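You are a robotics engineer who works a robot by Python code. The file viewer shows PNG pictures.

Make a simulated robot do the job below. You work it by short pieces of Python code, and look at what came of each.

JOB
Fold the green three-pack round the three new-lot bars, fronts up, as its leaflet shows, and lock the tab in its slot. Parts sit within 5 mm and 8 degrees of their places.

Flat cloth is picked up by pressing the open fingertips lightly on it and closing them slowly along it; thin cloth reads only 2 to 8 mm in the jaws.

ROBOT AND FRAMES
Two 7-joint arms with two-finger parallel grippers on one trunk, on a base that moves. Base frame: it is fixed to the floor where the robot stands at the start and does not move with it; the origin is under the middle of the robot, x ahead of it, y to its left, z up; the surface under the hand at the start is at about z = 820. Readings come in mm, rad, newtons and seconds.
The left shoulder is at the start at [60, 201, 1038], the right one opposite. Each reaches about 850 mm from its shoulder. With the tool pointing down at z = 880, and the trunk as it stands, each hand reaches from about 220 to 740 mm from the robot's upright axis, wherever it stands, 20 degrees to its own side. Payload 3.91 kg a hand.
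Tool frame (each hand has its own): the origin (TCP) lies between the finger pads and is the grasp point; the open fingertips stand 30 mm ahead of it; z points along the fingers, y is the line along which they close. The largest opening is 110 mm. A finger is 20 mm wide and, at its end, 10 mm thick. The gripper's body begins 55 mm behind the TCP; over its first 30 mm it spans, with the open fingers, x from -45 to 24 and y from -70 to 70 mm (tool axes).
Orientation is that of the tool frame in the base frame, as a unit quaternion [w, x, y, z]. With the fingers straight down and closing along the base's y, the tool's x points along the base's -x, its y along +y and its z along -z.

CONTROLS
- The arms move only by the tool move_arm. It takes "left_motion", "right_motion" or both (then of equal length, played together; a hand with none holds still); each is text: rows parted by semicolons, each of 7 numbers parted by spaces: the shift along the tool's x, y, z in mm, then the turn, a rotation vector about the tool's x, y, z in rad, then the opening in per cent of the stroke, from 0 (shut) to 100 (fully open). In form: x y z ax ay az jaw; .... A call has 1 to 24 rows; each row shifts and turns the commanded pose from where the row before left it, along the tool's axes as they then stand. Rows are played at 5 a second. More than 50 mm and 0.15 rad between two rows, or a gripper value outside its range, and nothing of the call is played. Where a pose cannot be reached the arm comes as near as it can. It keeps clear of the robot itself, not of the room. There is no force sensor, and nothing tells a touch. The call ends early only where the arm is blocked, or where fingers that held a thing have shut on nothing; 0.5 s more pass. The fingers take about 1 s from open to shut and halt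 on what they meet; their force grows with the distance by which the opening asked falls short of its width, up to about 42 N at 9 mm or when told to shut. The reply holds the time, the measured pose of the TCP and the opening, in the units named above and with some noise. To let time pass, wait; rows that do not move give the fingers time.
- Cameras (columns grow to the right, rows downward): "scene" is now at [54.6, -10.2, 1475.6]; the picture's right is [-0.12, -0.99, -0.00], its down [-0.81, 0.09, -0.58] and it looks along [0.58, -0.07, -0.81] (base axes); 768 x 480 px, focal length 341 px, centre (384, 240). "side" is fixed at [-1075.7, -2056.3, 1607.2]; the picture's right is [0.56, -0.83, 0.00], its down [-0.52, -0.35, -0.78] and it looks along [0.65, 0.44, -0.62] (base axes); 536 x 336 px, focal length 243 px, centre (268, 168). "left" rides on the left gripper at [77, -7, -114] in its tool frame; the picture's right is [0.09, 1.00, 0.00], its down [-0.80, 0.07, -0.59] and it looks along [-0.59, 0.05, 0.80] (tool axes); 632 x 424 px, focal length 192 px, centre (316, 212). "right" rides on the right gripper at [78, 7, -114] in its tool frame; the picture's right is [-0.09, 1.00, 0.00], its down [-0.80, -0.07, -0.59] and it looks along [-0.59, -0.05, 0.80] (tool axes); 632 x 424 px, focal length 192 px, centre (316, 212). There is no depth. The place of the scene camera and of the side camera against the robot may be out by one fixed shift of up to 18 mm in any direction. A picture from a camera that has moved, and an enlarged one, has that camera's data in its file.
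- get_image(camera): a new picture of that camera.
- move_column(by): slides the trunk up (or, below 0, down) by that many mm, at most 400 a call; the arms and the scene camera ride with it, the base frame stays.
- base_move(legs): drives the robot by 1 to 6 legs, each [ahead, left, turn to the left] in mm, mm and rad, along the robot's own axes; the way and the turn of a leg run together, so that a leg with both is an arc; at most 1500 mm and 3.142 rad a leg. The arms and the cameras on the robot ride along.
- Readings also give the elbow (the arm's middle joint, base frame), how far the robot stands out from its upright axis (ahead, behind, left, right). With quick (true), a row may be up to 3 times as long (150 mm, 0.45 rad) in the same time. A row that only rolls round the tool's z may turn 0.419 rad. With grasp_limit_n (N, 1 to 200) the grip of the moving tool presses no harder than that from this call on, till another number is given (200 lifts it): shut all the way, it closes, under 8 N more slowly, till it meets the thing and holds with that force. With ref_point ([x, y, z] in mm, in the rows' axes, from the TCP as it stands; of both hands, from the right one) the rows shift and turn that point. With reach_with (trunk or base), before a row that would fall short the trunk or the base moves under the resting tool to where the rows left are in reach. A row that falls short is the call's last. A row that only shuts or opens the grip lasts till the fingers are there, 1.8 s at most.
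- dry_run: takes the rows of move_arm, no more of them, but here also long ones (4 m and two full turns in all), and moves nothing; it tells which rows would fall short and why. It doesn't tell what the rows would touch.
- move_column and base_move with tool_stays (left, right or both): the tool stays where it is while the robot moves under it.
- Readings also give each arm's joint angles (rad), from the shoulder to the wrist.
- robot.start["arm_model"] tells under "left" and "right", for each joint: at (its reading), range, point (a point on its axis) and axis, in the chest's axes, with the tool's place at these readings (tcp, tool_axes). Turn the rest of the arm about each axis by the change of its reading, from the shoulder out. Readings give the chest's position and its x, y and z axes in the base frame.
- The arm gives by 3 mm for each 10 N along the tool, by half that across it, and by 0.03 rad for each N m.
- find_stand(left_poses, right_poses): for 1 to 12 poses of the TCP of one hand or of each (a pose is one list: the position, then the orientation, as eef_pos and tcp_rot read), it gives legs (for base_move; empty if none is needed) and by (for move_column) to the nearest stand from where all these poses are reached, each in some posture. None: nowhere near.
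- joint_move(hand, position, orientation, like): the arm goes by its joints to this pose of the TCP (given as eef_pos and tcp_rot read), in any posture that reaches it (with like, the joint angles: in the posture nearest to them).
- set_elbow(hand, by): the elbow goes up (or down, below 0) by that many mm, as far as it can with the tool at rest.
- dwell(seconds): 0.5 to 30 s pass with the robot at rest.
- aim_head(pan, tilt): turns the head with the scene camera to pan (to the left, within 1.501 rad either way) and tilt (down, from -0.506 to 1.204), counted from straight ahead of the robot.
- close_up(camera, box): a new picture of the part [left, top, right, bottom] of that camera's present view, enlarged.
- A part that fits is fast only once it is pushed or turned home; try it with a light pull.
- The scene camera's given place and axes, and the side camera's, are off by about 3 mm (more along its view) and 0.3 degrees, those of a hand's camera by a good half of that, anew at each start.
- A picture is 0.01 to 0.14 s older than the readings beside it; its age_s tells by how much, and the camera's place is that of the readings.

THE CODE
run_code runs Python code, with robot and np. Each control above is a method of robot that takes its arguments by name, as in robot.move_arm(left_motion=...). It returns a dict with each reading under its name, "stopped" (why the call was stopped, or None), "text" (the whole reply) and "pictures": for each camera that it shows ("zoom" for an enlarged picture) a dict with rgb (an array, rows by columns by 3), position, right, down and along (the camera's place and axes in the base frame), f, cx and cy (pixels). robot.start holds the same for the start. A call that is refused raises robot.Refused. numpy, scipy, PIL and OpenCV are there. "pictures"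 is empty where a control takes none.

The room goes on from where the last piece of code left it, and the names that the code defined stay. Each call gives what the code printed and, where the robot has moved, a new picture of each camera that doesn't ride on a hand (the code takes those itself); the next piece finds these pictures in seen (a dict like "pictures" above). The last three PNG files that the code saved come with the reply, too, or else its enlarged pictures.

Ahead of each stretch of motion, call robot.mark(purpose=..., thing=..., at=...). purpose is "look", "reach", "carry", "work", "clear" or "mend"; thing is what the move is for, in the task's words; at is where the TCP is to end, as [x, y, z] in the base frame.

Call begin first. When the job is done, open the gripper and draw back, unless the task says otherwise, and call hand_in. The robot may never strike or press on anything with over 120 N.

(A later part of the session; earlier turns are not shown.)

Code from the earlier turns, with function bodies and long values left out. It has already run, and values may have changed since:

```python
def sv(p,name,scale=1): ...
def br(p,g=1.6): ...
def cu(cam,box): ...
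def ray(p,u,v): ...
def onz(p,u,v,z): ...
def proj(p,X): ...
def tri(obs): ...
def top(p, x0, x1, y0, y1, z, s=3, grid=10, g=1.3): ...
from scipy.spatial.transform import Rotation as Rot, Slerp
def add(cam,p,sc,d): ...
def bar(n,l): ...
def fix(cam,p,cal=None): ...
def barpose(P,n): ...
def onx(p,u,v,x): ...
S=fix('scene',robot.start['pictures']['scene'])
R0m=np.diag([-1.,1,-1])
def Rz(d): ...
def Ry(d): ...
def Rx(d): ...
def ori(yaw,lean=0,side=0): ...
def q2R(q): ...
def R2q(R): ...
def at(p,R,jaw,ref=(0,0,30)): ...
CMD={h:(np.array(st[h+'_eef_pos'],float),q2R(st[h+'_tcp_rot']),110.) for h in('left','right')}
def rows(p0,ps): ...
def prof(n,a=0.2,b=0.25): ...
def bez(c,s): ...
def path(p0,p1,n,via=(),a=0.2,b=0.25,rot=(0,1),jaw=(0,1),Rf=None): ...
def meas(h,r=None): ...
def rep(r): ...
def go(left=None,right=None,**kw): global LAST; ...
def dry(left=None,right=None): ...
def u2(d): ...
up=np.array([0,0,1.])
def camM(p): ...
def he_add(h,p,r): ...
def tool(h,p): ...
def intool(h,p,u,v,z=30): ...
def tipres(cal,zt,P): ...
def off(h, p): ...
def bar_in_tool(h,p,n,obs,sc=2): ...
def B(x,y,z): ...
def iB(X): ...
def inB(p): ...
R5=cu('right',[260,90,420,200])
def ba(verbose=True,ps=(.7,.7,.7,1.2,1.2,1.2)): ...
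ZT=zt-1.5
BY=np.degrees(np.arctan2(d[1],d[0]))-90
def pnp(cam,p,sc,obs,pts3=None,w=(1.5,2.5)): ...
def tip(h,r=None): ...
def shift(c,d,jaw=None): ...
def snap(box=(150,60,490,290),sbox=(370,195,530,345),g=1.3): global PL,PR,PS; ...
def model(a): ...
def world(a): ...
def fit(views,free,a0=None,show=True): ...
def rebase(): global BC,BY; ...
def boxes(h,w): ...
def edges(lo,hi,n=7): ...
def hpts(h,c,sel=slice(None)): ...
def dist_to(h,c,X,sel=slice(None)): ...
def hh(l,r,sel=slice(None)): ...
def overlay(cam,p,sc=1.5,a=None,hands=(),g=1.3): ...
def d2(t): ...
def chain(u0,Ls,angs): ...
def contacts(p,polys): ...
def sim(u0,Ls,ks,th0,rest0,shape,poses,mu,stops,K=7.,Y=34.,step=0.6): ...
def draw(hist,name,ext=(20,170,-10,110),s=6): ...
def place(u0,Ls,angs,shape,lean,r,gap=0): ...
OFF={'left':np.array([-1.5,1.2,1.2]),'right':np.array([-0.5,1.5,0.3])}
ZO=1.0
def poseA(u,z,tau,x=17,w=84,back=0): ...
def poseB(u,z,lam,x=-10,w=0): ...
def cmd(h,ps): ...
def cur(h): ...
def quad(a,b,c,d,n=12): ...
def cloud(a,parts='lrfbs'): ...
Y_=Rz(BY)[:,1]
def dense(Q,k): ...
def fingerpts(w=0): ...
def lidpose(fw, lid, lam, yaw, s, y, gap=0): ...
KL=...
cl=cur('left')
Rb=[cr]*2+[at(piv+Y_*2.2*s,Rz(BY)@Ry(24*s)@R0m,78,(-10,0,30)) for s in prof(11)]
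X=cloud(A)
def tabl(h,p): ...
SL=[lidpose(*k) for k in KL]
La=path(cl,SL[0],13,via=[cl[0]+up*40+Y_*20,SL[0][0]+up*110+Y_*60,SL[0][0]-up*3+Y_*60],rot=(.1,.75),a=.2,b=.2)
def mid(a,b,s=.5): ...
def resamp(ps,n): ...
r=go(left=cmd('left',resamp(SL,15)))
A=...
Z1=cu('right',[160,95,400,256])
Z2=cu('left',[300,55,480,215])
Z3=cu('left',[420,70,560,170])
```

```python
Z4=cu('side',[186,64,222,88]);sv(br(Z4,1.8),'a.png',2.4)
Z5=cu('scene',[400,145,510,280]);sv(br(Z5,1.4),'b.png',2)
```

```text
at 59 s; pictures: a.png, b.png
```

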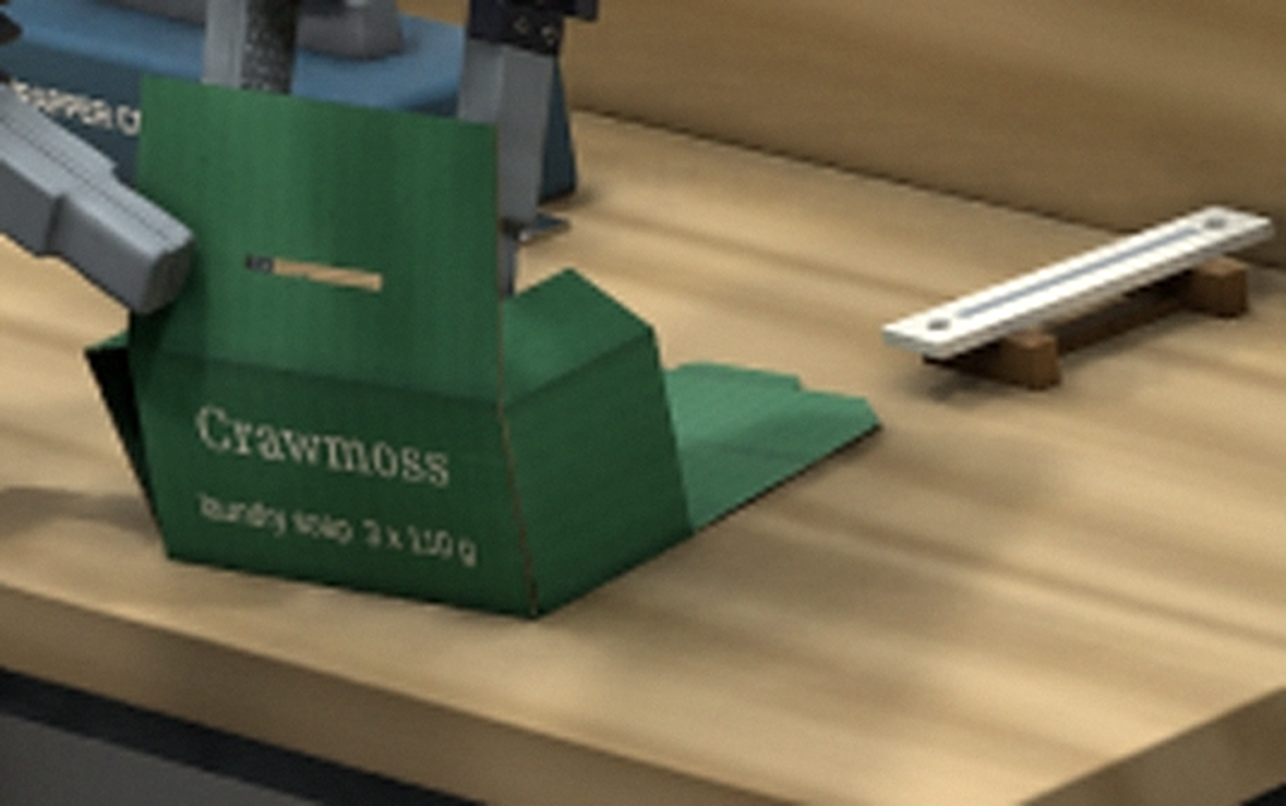

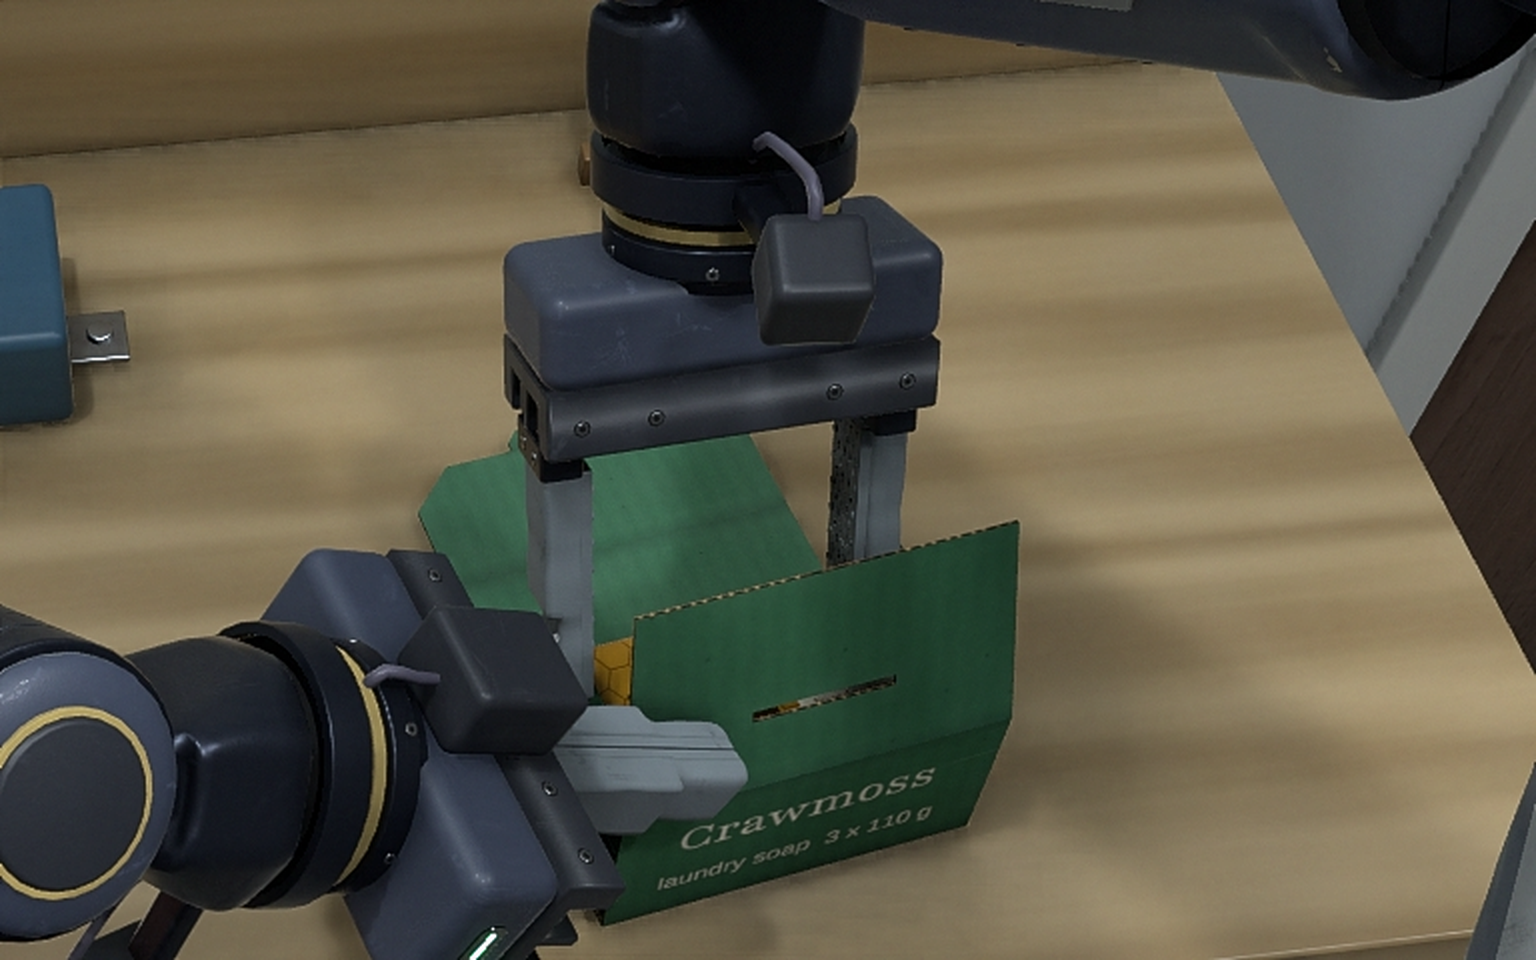

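```python
A=fit([('right',PR,2,{'lid_R':(81,441),'lid_L':(878,278),'fw1R':(247,327),'fw1L':(797,217),'wallL_F':(858,207),'flapL_B':(784,526)}),
('scene',PS,1.5,{'lid_L':(509,179),'lid_R':(770,112),'fw1R':(764,245),'fw0R':(735,316),'fw0L':(491,384),'slotL':(590,244),'slotR':(687,218),'topL0':(363,108),'topL1':(383,76)})],['lw','lf','fw','lid','x','y','yaw'])
A.update(rw=93,rf=55);rebase();X_,Y_=Rz(BY)[:,0],Rz(BY)[:,1]
def ptB(h,ref,c=None):
    c=c or meas(h);return iB(c[0]+c[1]@np.array(ref,float))
print('A left finger',ptB('right',(-10,38.7,30)),'right finger',ptB('right',(-10,-38.7,30)),'B corner',ptB('left',(10,6,30)))
m=model(A);print({k:m[k].round(1) for k in('flapL_B','wallL_B','flapR_B','wallR_B','fw1L','lid_L')})
cr=CMD['right'];piv=cr[0]+cr[1]@np.array([-10,38.7,30]);oR=meas('right')[0]-cr[0]
def pa(dy,dz,yaw,back,tau,w): return at(piv+Y_*dy+up*dz,Rz(BY+yaw)@Rx(tau)@Ry(back)@R0m,w,(-10,w/2,30))
KM=[(0,0,-5,25,-4,78),(-1,.3,-3.5,26,-8,78),(-3,.5,-2,28,-10.5,78),(-6,.5,-1,30,-10.5,87),(-9,.5,0,32,-10,87),(-11.5,.5,0,33,-8.5,87),(-12,.3,0,34,-5.5,87),(-12,0,0,34,-2.5,87),(-12,0,0,34,0,87)]
Rm_=[pa(*k) for k in KM];act=[(p[0]+oR,p[1],p[2]) for p in Rm_]
print('hh',[round(hh(meas('left'),p)) for p in act]);print('rflap',[round(dist_to('right',p,cloud(A,'r')),1) for p in act]);print('lid',[round(dist_to('right',p,cloud(A,'f')),1) for p in act])
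print([ptB('right',(-10,-p[2]/2,30),p).round(1).tolist() for p in act])
for l in(40,45,52,58,64): print(l,dist_to('right',act[-1],cloud(dict(A,fw=91,lid=l),'f')).round(1))
sv(overlay('right',Z1,2,A),'a.png')
```

```text
rms 0.63 lw=74.2(0.6) lf=104.0(6.2) fw=91.0(0.5) lid=18.3(0.8) x=12.3(0.8) y=-15.8(0.8) yaw=6.2(0.2)
BC [ 453.9 -206.9  818.5] 10.83
A left finger [17.70581614 54.12938213 59.59655553] right finger [  9.22585299 -22.80446243  59.4127432 ] B corner [-35.85245895  43.08255702  73.81057219]
{'flapL_B': array([31. , 51.6, 55.3]), 'wallL_B': array([36.2, 77.3, 54.5]), 'flapR_B': array([ 31. , -37.4,  70.2]), 'wallR_B': array([ 36.2, -59.2,  56.6]), 'fw1L': array([-37. ,  62.1,  57.7]), 'lid_L': array([-14. ,  57.4, 123.8])}
hh [24, 20, 20, 27, 31, 33, 33, 33, 33]
rflap [np.float64(4.1), np.float64(3.8), np.float64(5.9), np.float64(5.5), np.float64(5.6), np.float64(5.3), np.float64(2.0), np.float64(0.0), np.float64(0.0)]
lid [np.float64(22.2), np.float64(22.3), np.float64(23.1), np.float64(24.0), np.float64(25.9), np.float64(26.9), np.float64(28.6), np.float64(30.4), np.float64(31.7)]
[[10.8, -23.4, 65.0], [12.8, -24.0, 70.7], [14.9, -25.6, 74.2], [16.1, -37.5, 75.9], [17.5, -40.6, 75.1], [17.5, -43.5, 72.9], [17.5, -44.5, 68.2], [17.5, -44.8, 63.3], [17.5, -44.9, 59.5]]
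40 15.9
45 9.8
52 1.6
58 0.0
64 0.0
at 59 s; pictures: a.png
```

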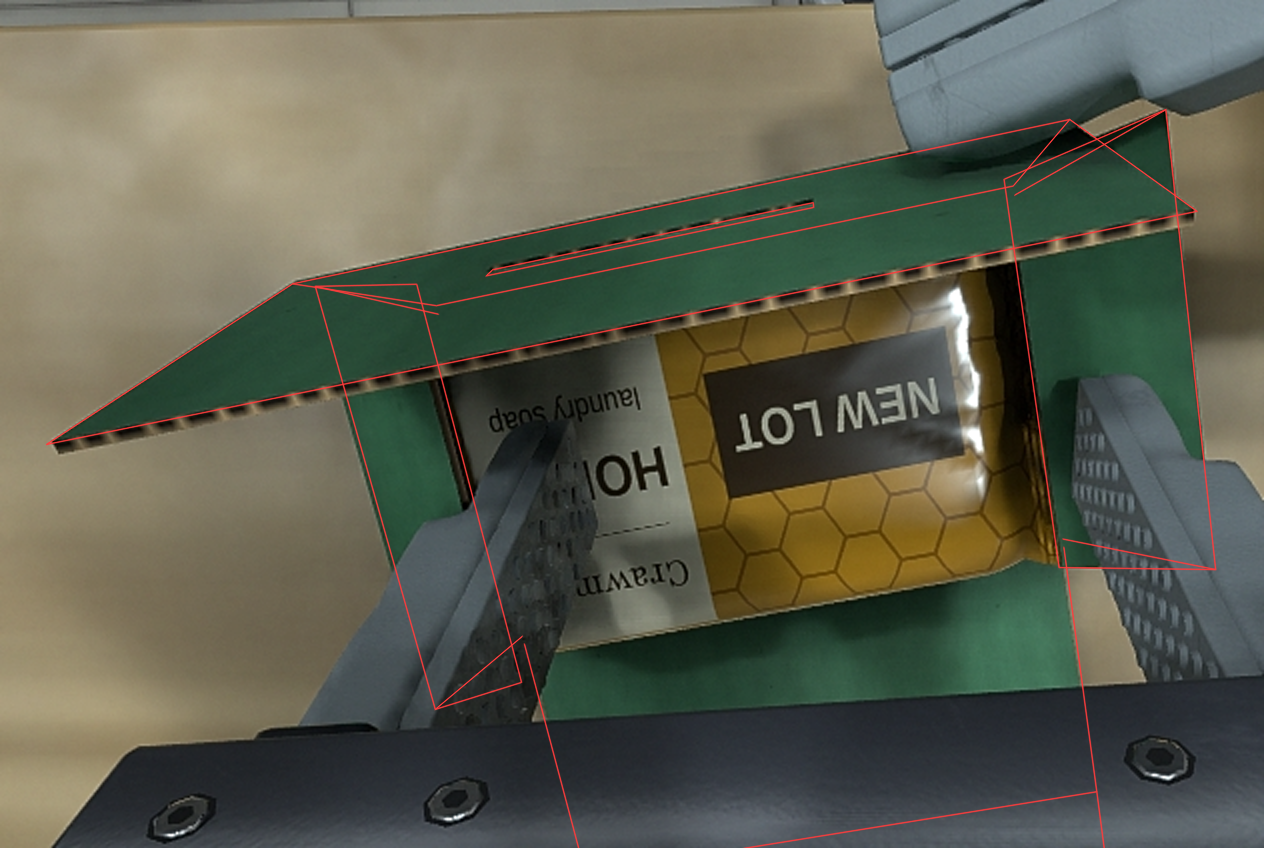

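```python
KM=[(0,.3,-5,25,-4.5,78),(-.5,.7,-3.5,26,-9,78),(-1,1,-2,28,-11,78),(-2,1,-1,30,-11,87),(-5,1,0,31,-11,87),(-8.5,1,0,32,-10.5,87),(-11,1,0,33,-9,87),(-11.5,.7,0,34,-5.5,87),(-11.5,.3,0,34,-2.5,87),(-11.5,0,0,34,-0.3,87)]
Rm_=[pa(*k) for k in KM]
robot.mark(purpose='mend',thing='right dust flap (press it down again)',at=list(Rm_[-1][0]))
r=go(right=Rm_)
snap()
```

```text
t 60.9 stopped None chest [2.0, -0.8, 1036.7]
left tip [ 406.  -177.4  899.3] err [-3.3  0.5  2.7] rot [-5. -7.  3.] jaw 0.0 q [ -3.  56.  32. 116. -24. -15. -37.] elbow [336.8, 257.6, 1223.7]
right tip [ 465.  -205.5  883.7] err [0.2 2.2 0.6] rot [-2.  2.  1.] jaw 86.8 q [  3.  54.  12.  69. -28.  97.  10.] elbow [331.9, -283.4, 1219.8]
left tipB [-41.5  37.9  80.8] [-40.9  37.3  80.5]
right tipB [11.2 -0.8 65.2] [12.5 -1.5 65.2]
at 61 s; pictures: scene, side, a.png, b.png, c.png
```

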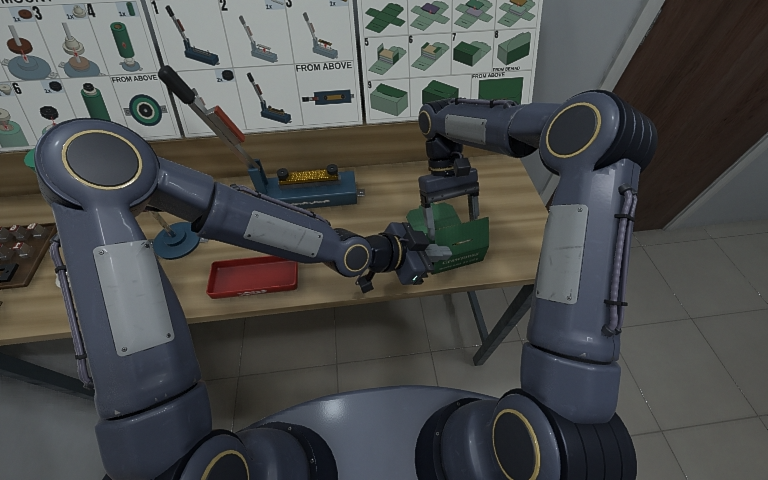

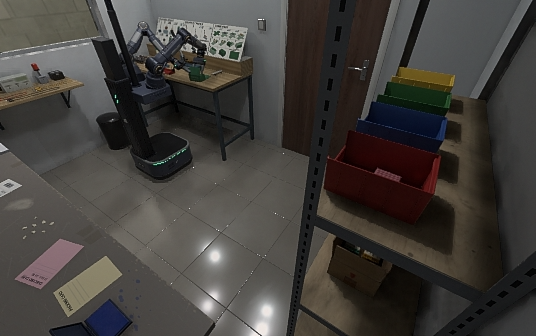

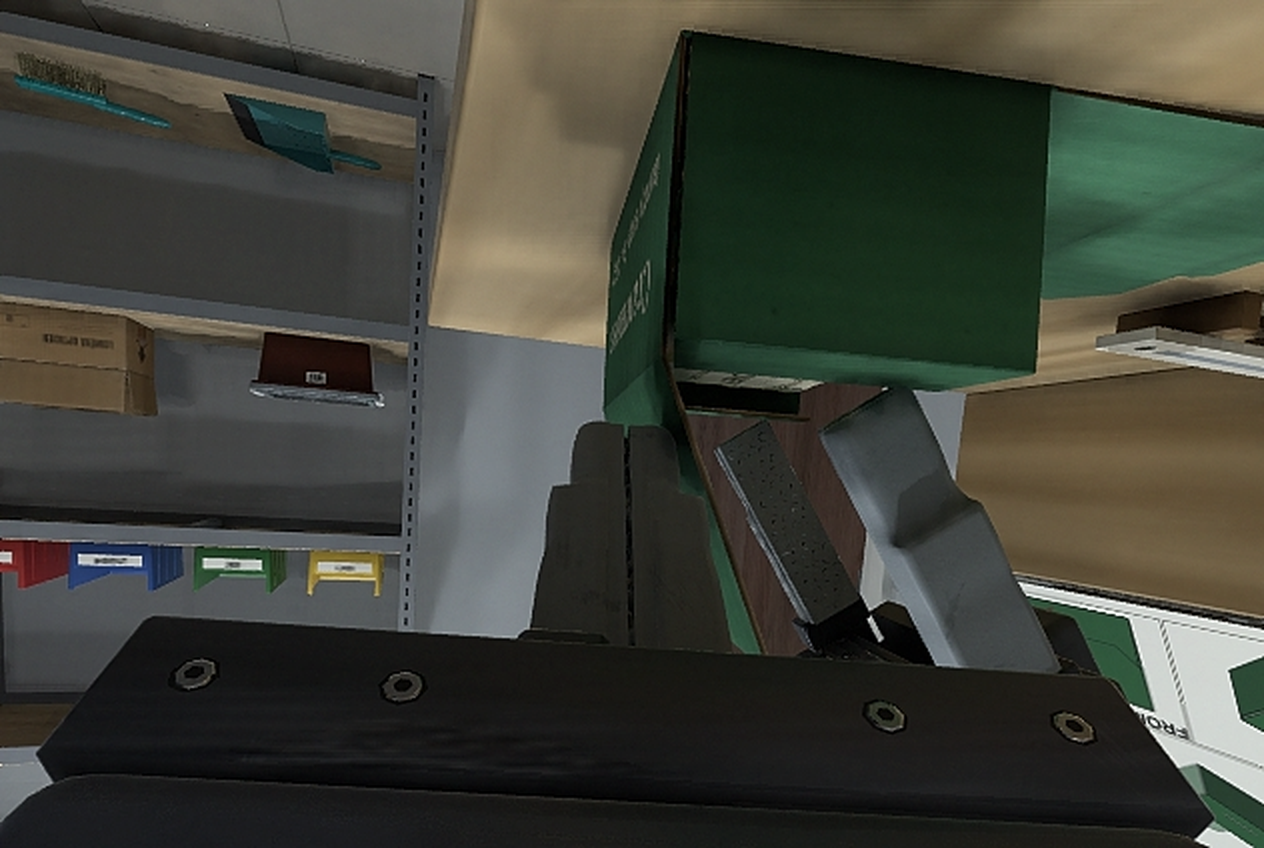

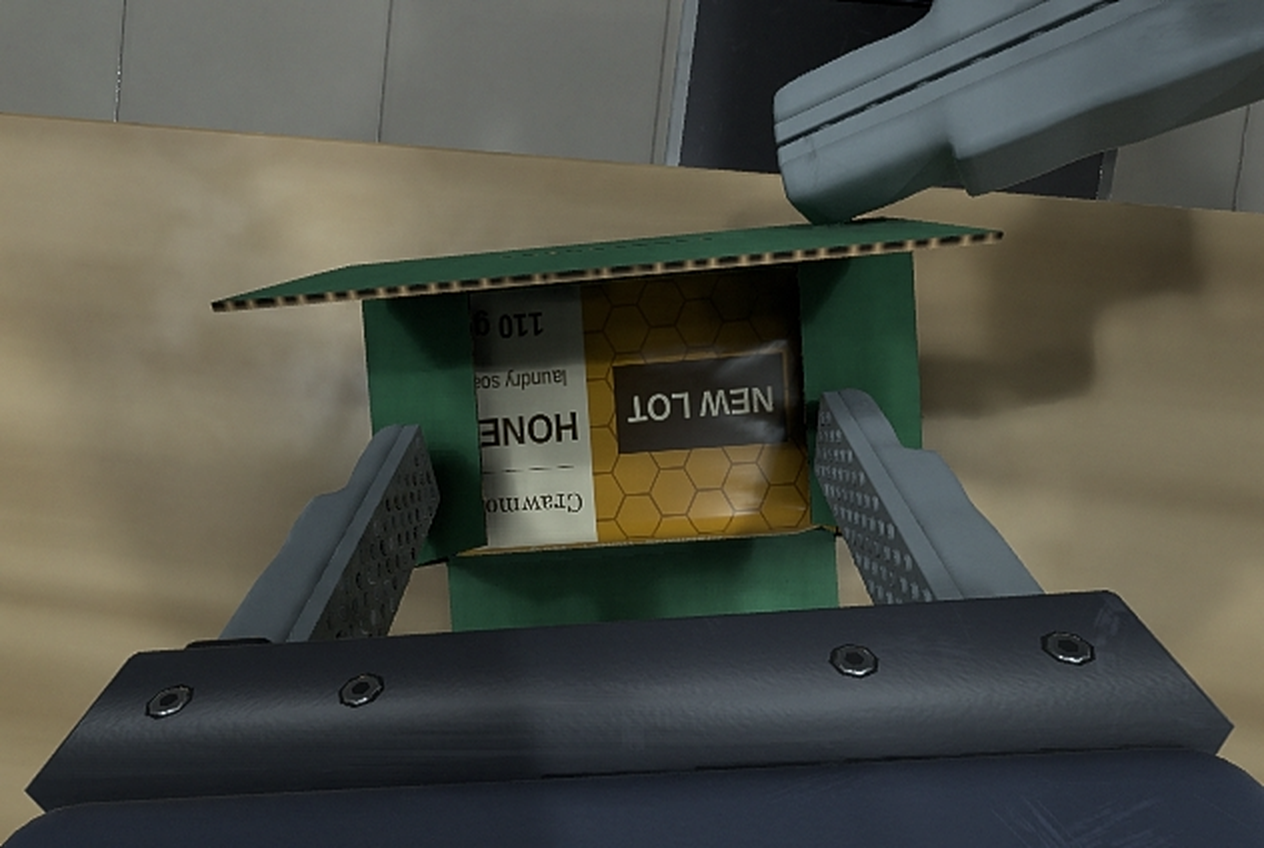

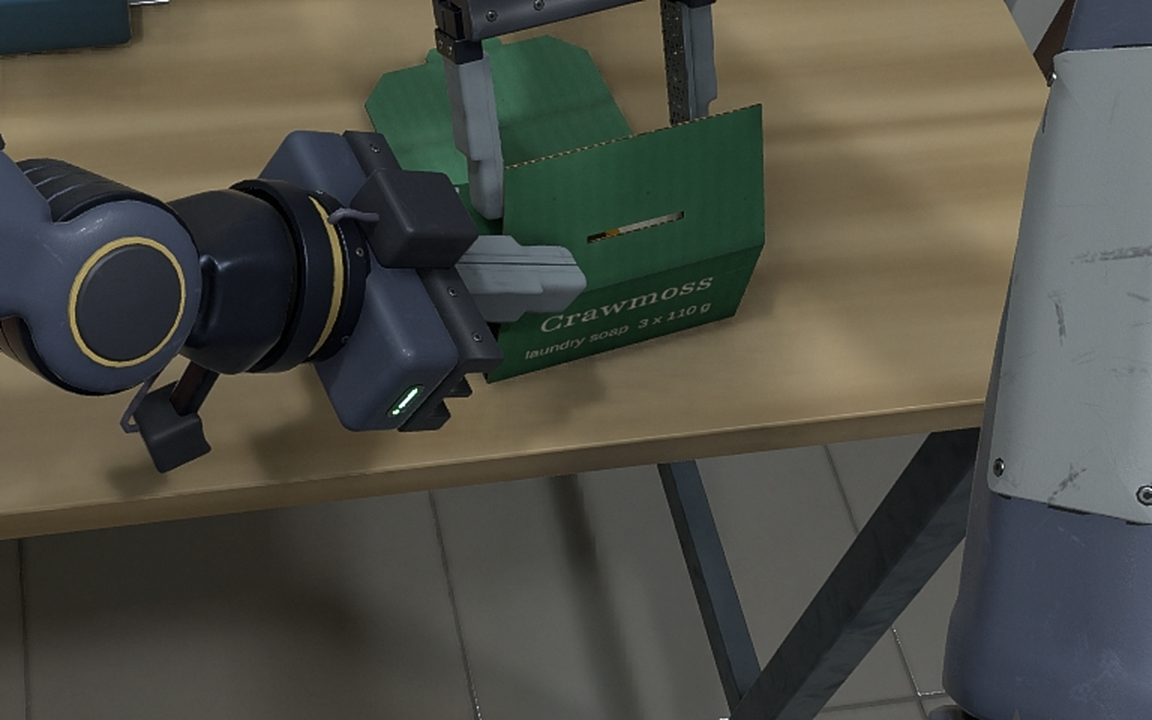

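```python
A.update(lw=87,lf=90,rf=86)
A=fit([('right',PR,2,{'lid_R':(212,305),'lid_L':(1003,233),'fw1R':(352,266),'fw1L':(895,219),'flapL_B':(812,526),'flapR_B':(487,543)}),
('scene',PS,1.5,{'lid_L':(504,168),'lid_R':(762,103),'fw1R':(764,244),'fw0R':(735,315),'fw0L':(488,381),'slotL':(588,240),'slotR':(684,215),'topL0':(363,106),'topL1':(384,73),'topR1':(547,35),'topR0':(586,50)}),
('left',PL,2,{'baseFL':(691,31),'baseBL':(1051,87),'wallL_B':(1036,374),'wallL_F':(676,338),'flapL_B':(940,391),'flapR_B':(808,419),'wallR_B':(800,412)})],['lw','lf','rw','rf','fw','lid','x','y','yaw'])
rebase();X_,Y_=Rz(BY)[:,0],Rz(BY)[:,1]
t,Rm=tool('left',PL);cB=(ptB('left',(10,6,30))+iB(t+Rm@np.array([10,6,30])))/2;print('corner',cB)
cl=CMD['left'];yawB=np.degrees(np.arctan2(cl[1][1,1],cl[1][0,1]))-BY;print('yaw rel',yawB)
now=lidpose(91,A['lid'],60,yawB,14.5,cB[1])
OFF['left']=B(*cB)-(cl[0]+cl[1]@np.array([10,6,30]));print(OFF['left'])
S3=[lidpose(91,l,60,yawB,s,cB[1]) for l,s in((28,14.7),(35,15),(42,15.3),(47,15.5))]
```

```text
rms 0.91 lw=83.8(0.5) lf=93.4(1.4) rw=92.5(0.7) rf=83.4(2.4) fw=90.7(0.5) lid=24.1(0.7) x=0.2(0.8) y=-1.6(0.7) yaw=-0.2(0.1)
BC [ 454.3 -208.4  818.5] 10.66
corner [-35.78541485  44.48692222  71.95969157]
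yaw rel 3.9331065521719157
(91, np.float64(24.07292620248934)) corner [-33.5  44.5  72.1] contact s 18 y 48
[-2.80464031  0.1855335   2.77267173]
(91, 28) corner [-32.3  44.5  71.9] contact s 18 y 48
(91, 35) corner [-30.   44.5  71.2] contact s 19 y 48
(91, 42) corner [-27.9  44.5  70.2] contact s 19 y 48
(91, 47) corner [-26.6  44.5  69.3] contact s 17 y 46
at 61 s; pictures: none, as the robot has not moved
```

```python
cl=CMD['left']
L=[shift(cl,d) for d in([1.8,0,-.6],[3.7,0,-1.6],[5.4,0,-2.9],[6.4,0,-3.9])]
robot.mark(purpose='work',thing='slotted lid (fold down over the dust flaps)',at=list(L[-1][0]))
r=go(left=L)
snap()
```

```text
t 62.0 stopped None chest [2.9, -1.0, 1037.4]
left tip [ 413.6 -176.2  894.7] err [-2.   0.5  2. ] rot [-6. -8. -0.] jaw 0.0 q [ -1.  57.  33. 115. -25. -14. -38.] elbow [343.7, 258.4, 1212.0]
right tip [ 465.  -205.5  883.6] err [0.2 2.2 0.6] rot [1. 0. 3.] jaw 86.8 q [  3.  54.  12.  69. -28.  97.  10.] elbow [331.9, -283.4, 1219.8]
left tipB [-34.1  39.2  76.2] [-35.1  38.5  75.9]
right tipB [11.1  0.9 65.1] [12.3  0.1 65.2]
at 62 s; pictures: scene, side, a.png, b.png, c.png
```

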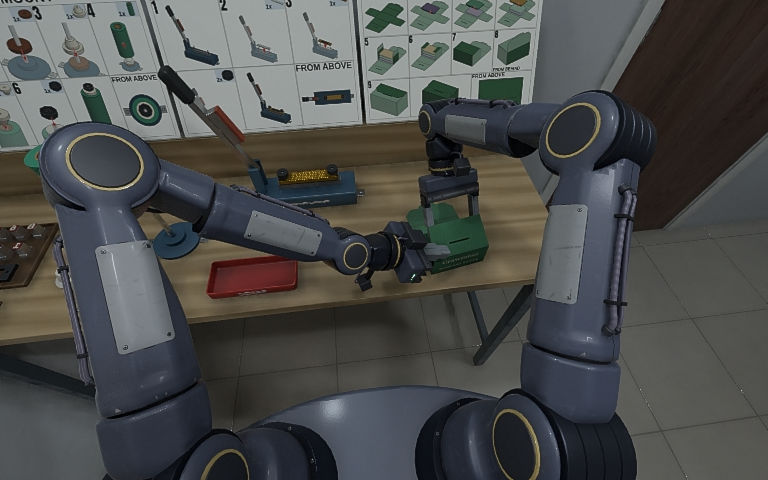

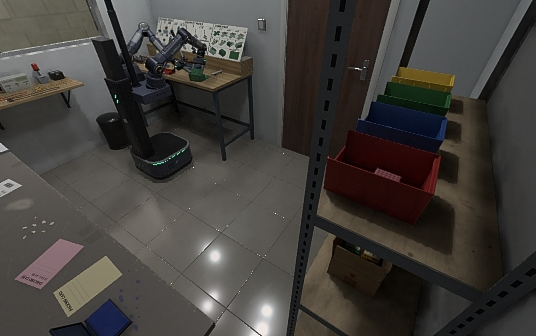

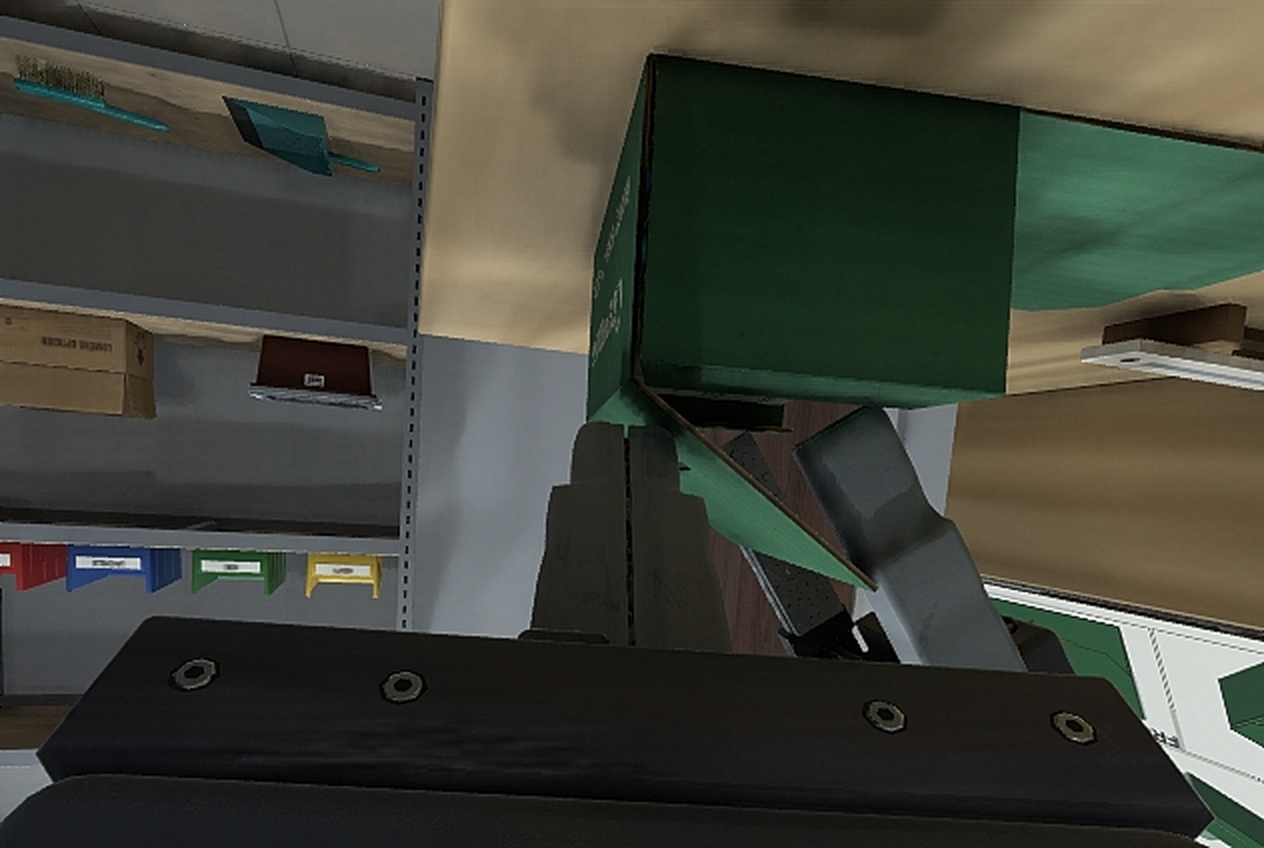

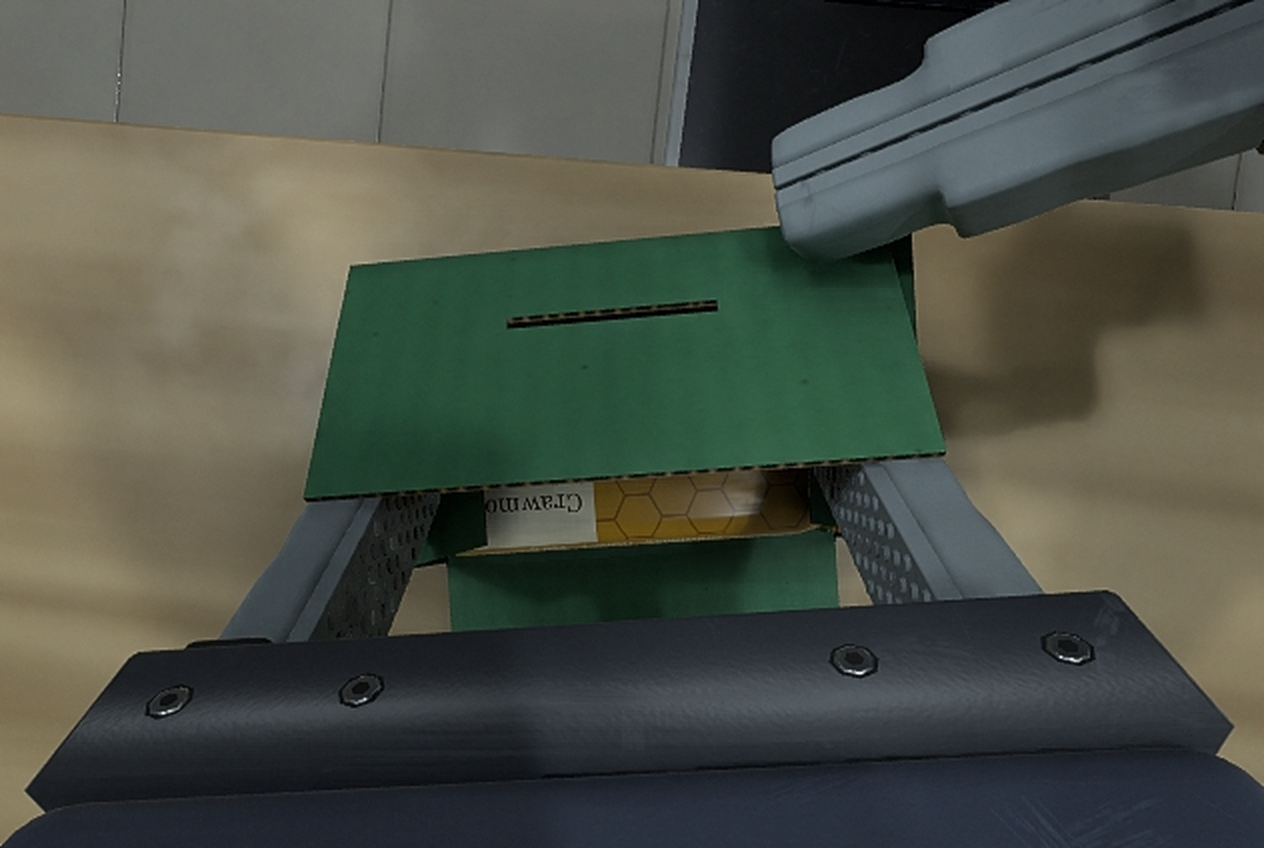

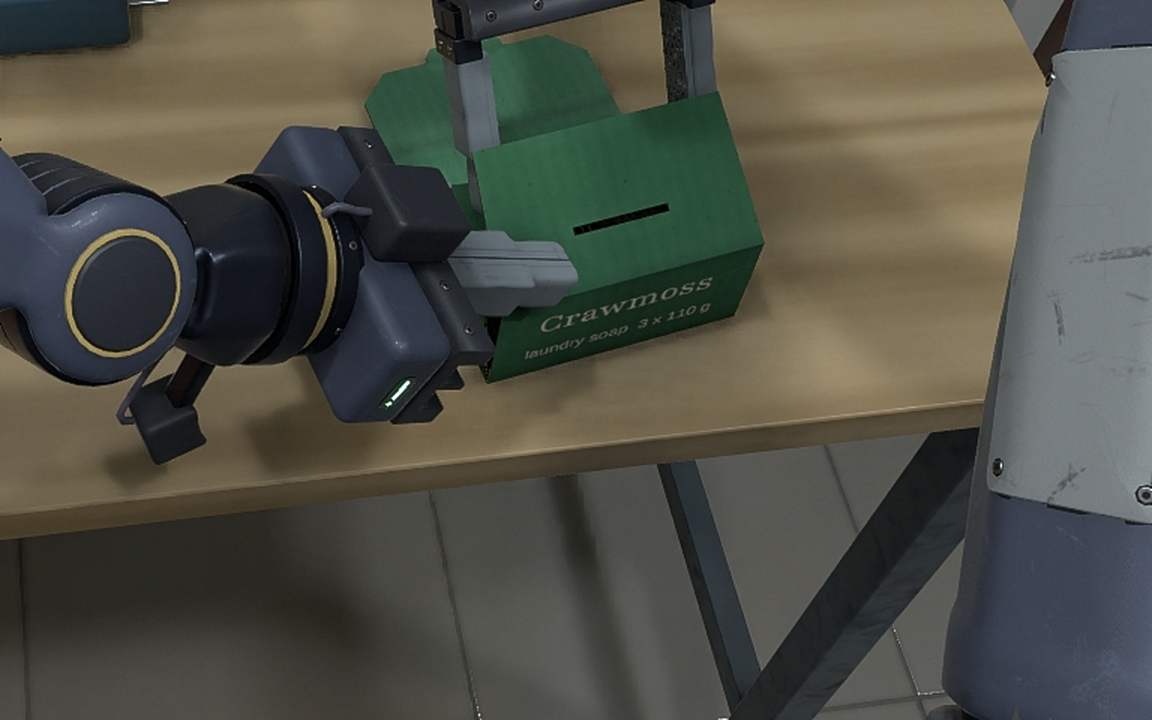

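```python
z3=fix('left',Z3);r5=fix('right',R5)
c1,res=tri([(z3,262/2,713/2),(r5,1150/2,595/2)]);print(c1,res,iB(c1))
print('strip near-left',iB(onz(r5,1264/2,604/2,c1[2])),iB(onz(S,450.5,193.8,c1[2])),iB(onz(S,440.8,194.4,c1[2])),'rest foot',iB(onz(z3,612/2,579/2,ZT+1)),iB(onz(S,452,191,ZT)))
A=fit([('right',PR,2,{'lid_R':(304,499),'lid_L':(946,454),'fw1R':(350,266),'slotR':(508,323),'slotL':(717,305)}),
('scene',PS,1.5,{'lid_L':(472,152),'lid_R':(718,91),'fw1R':(764,243),'fw0R':(735,315),'fw0L':(489,382),'slotL':(574,231),'slotR':(668,207),'topL0':(363,106),'topL1':(384,73),'topR1':(547,35),'topR0':(586,50)}),
('left',PL,2,{'baseFL':(657,54),'baseBL':(1020,107),'wallL_B':(1005,396),'lid_L':(875,588),'fw1L':(635,376)})],['lw','fw','lid','x','y','yaw'])
t,Rm=tool('left',PL);print(ptB('left',(10,10,30)),iB(t+Rm@np.array([10,10,30])))
```

```text
[ 621.08105065 -245.29966283  839.29563602] [np.float64(1.2503081187891616), np.float64(1.2503081187890537)] [157.06006978 -67.06001166  20.78527774]
strip near-left [162.2442763  -43.90952501  20.78527774] [155.0653525  -62.27419255  20.78527774] [160.40040279 -38.20465451  20.78527774] rest foot [190.49610347 -40.36445486   1.        ] [180.12937105 -81.10858562   0.        ]
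rms 0.66 lw=83.8(0.9) fw=91.1(0.4) lid=53.9(0.6) x=-0.3(0.8) y=-0.2(0.7) yaw=0.1(0.2)
[-24.42578245  44.79719526  67.55351375] [-25.40150962  44.08482331  67.25853183]
at 62 s; pictures: none, as the robot has not moved
```

```python
def poseR(x,z,back,w,y=0,fin=-1): return at(B(x,y,z+ZO),Rz(BY)@Ry(back)@Rz(90)@R0m,w,(0,fin*w/2,30))   # rear pad's tip edge (fin=-1)
OFF['right']=np.array([0.2,1.7,0.3]);cl=CMD['left'];cr=cur('right')
L=[cl,cl]+[shift(cl,d) for d in([.8,0,-1.2],[1.7,0,-3],[2.4,0,-5],[2.9,0,-7],[3.1,0,-8.4],[3.1,0,-9])]
R=[shift(cr,d) for d in([2.5,0,2.5],[8,0,6.5],[16,0,11],[26,0,15])]
t0=poseR(159.5,6,2.5,80)
R+=path(R[-1],t0,16,via=[R[-1][0]+X_*60+up*20,t0[0]+up*60+X_*5],a=0,b=.25,rot=(.06,.95))
X=cloud(dict(A,lid=88));print([round(dist_to('right',p,X)) for p in R],[round(hh(meas('left'),p)) for p in R],rows(cr,R)[1])
robot.mark(purpose='work',thing='slotted lid (press shut; the right hand goes on to the tab)',at=list(L[-1][0]))
r=go(left=L,right=cmd('right',R))
snap()
```

```text
[3, 6, 11, 19, 29, 35, 38, 40, 40, 39, 37, 34, 32, 32, 31, 28, 20, 14, 9, 8] [29, 33, 40, 49, 60, 64, 67, 71, 75, 80, 83, 84, 81, 80, 81, 83, 87, 87, 86, 86] [np.float64(12.654400346313793), np.float64(0.13189175744920653)]
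t 66.2 stopped None chest [2.0, -1.0, 1037.3]
left tip [ 419.6 -175.9  888.1] err [0.9 0.3 4.4] rot [ -7. -10.   2.] jaw 0.0 q [ -1.  58.  33. 114. -27. -14. -38.] elbow [343.8, 262.2, 1207.0]
right tip [ 571.3 -185.8  827.6] err [-0.4  2.1  0.7] rot [ 6. -2.  1.] jaw 80.9 q [ 14.  56.  30.  74. -50.  69. -70.] elbow [330.1, -333.4, 1189.8]
left tipB [-28.1  38.4  69.6] [-29.5  39.   68.6]
right tipB [119.1   0.7   9.1] [119.5  -1.2   9.4]
at 66 s; pictures: scene, side, a.png, b.png, c.png
```

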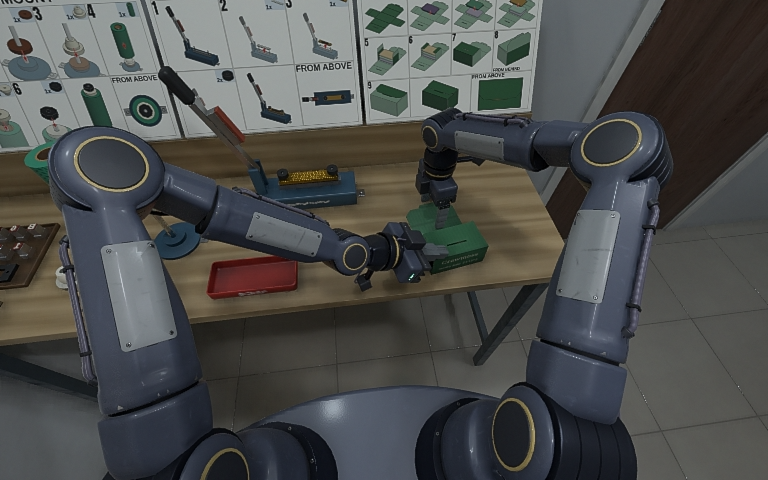

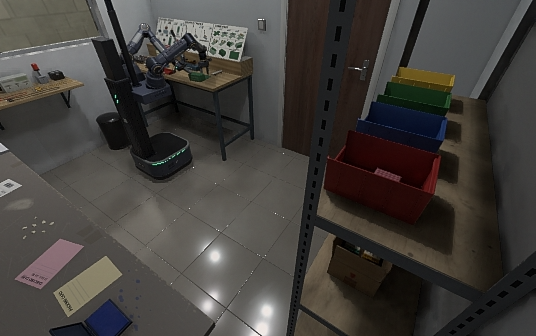

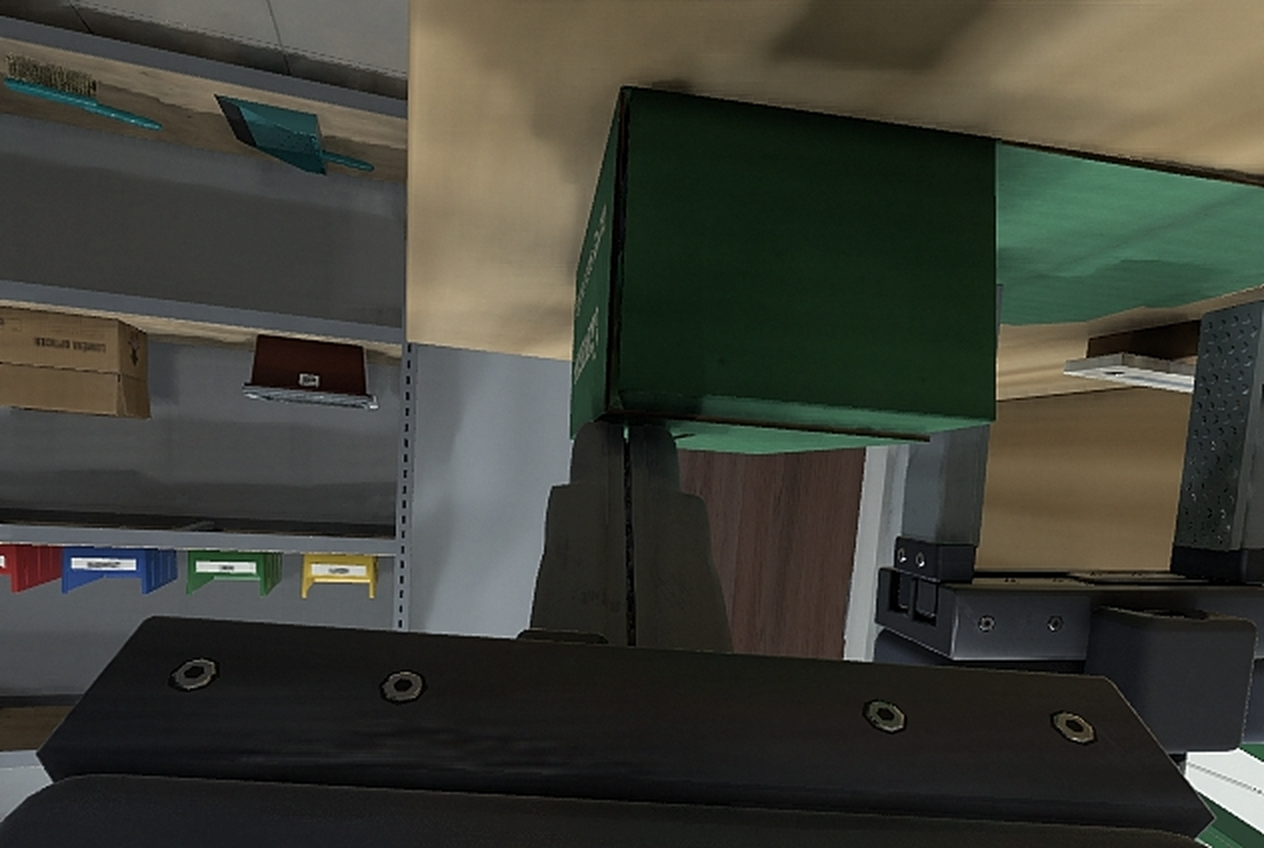

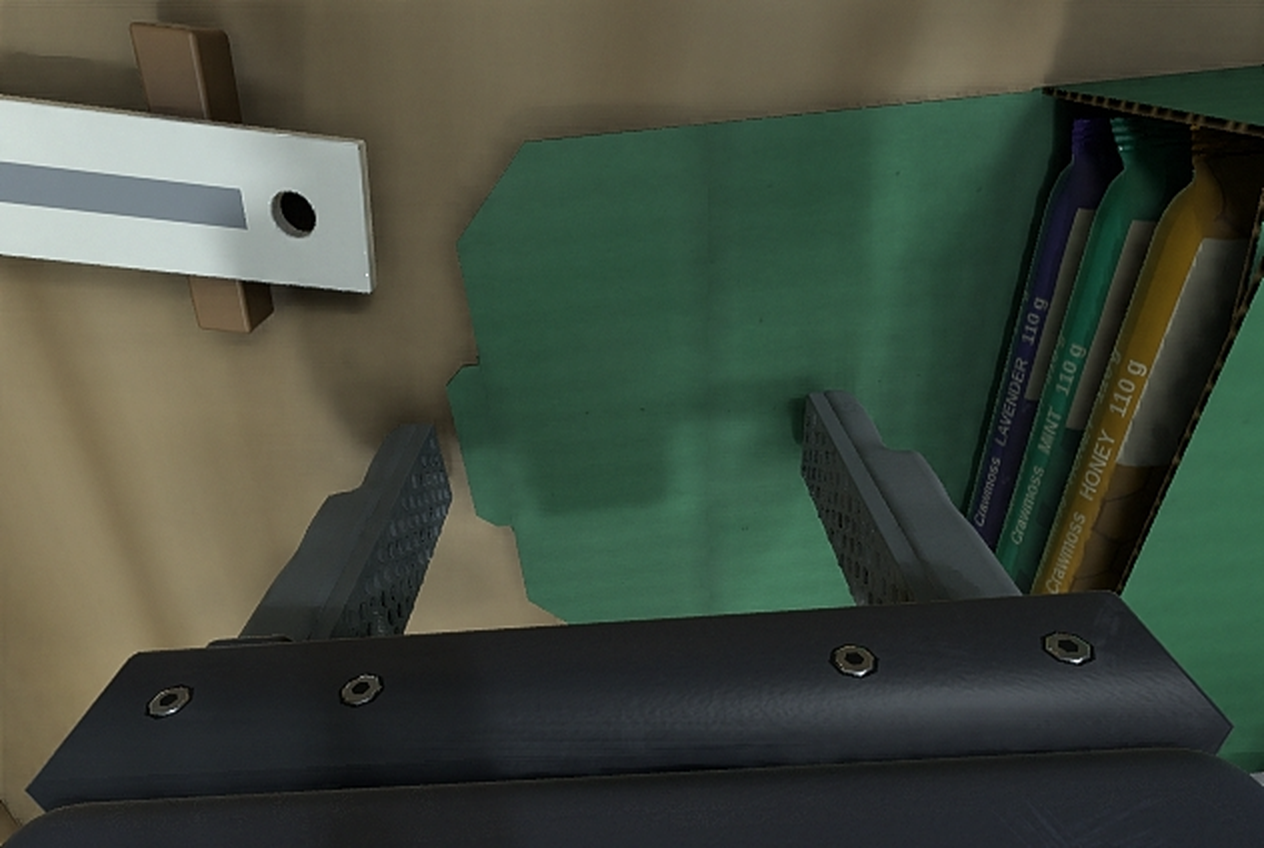

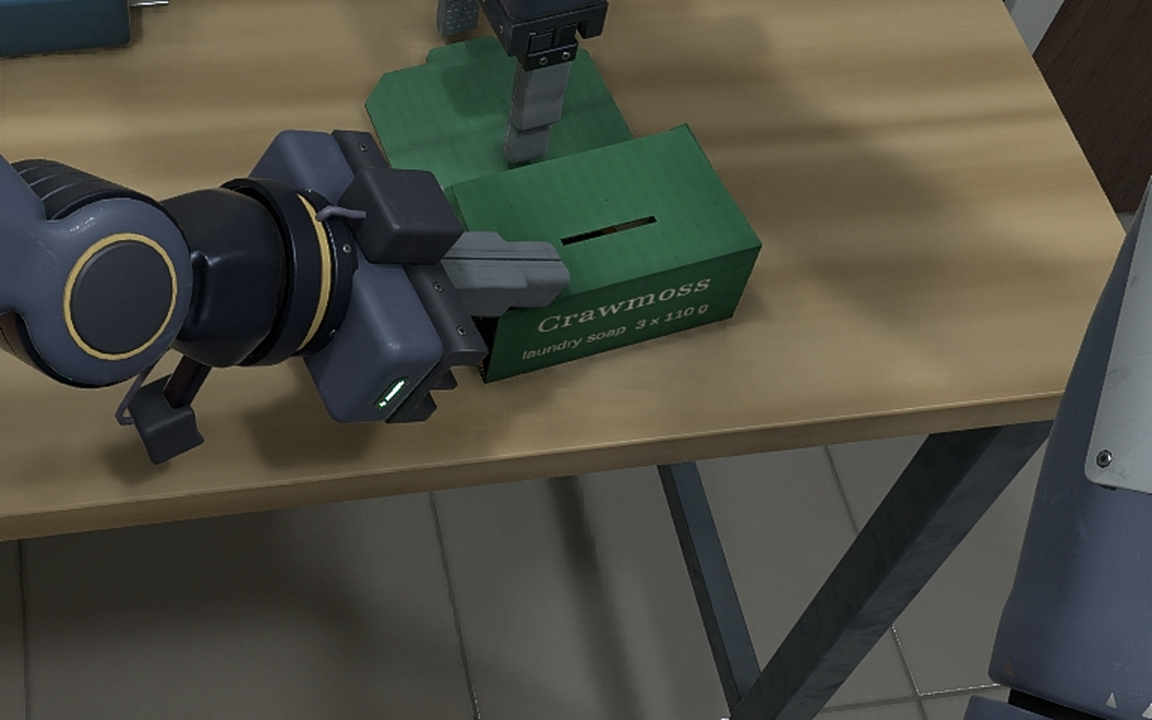

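```python
A.update(lid=86)
A=fit([('right',PR,2,{'topR0':(525,142),'topR1':(456,245),'topL1':(527,599),'tabR2':(447,384),'tabL2':(476,516),'baseBR':(1046,90)}),
('scene',PS,1.5,{'lid_L':(452,186),'lid_R':(688,124),'fw1R':(761,244),'fw0R':(732,316),'fw0L':(486,382),'slotL':(562,242),'slotR':(656,219),'topL0':(363,106),'topL1':(384,73),'topR0':(586,50)}),
('left',PL,2,{'baseFL':(631,87),'baseBL':(995,140),'wallL_B':(995,421),'lid_L':(929,438),'fw1L':(610,413),'wallL_F':(622,395)})],['lw','fw','lid','x','y','yaw'])
rebase();X_,Y_=Rz(BY)[:,0],Rz(BY)[:,1]
T1=cu('right',[235,145,325,215]);sv(overlay('right',T1,2,A),'a.png')
T2=cu('left',[290,120,440,220]);sv(overlay('left',T2,2,A,g=2),'b.png')
print(ptB('right',(0,-40.45,30)),ptB('left',(10,10,30)))
```

```text
rms 0.84 lw=79.8(0.8) fw=90.6(0.4) lid=88.8(0.6) x=0.6(0.7) y=0.4(0.7) yaw=-0.4(0.2)
BC [ 454.9 -207.9  818.5] 10.23
[158.91069037   1.44998389   7.46917819] [-19.31996714  43.40865539  61.01304942]
at 66 s; pictures: a.png, b.png
```

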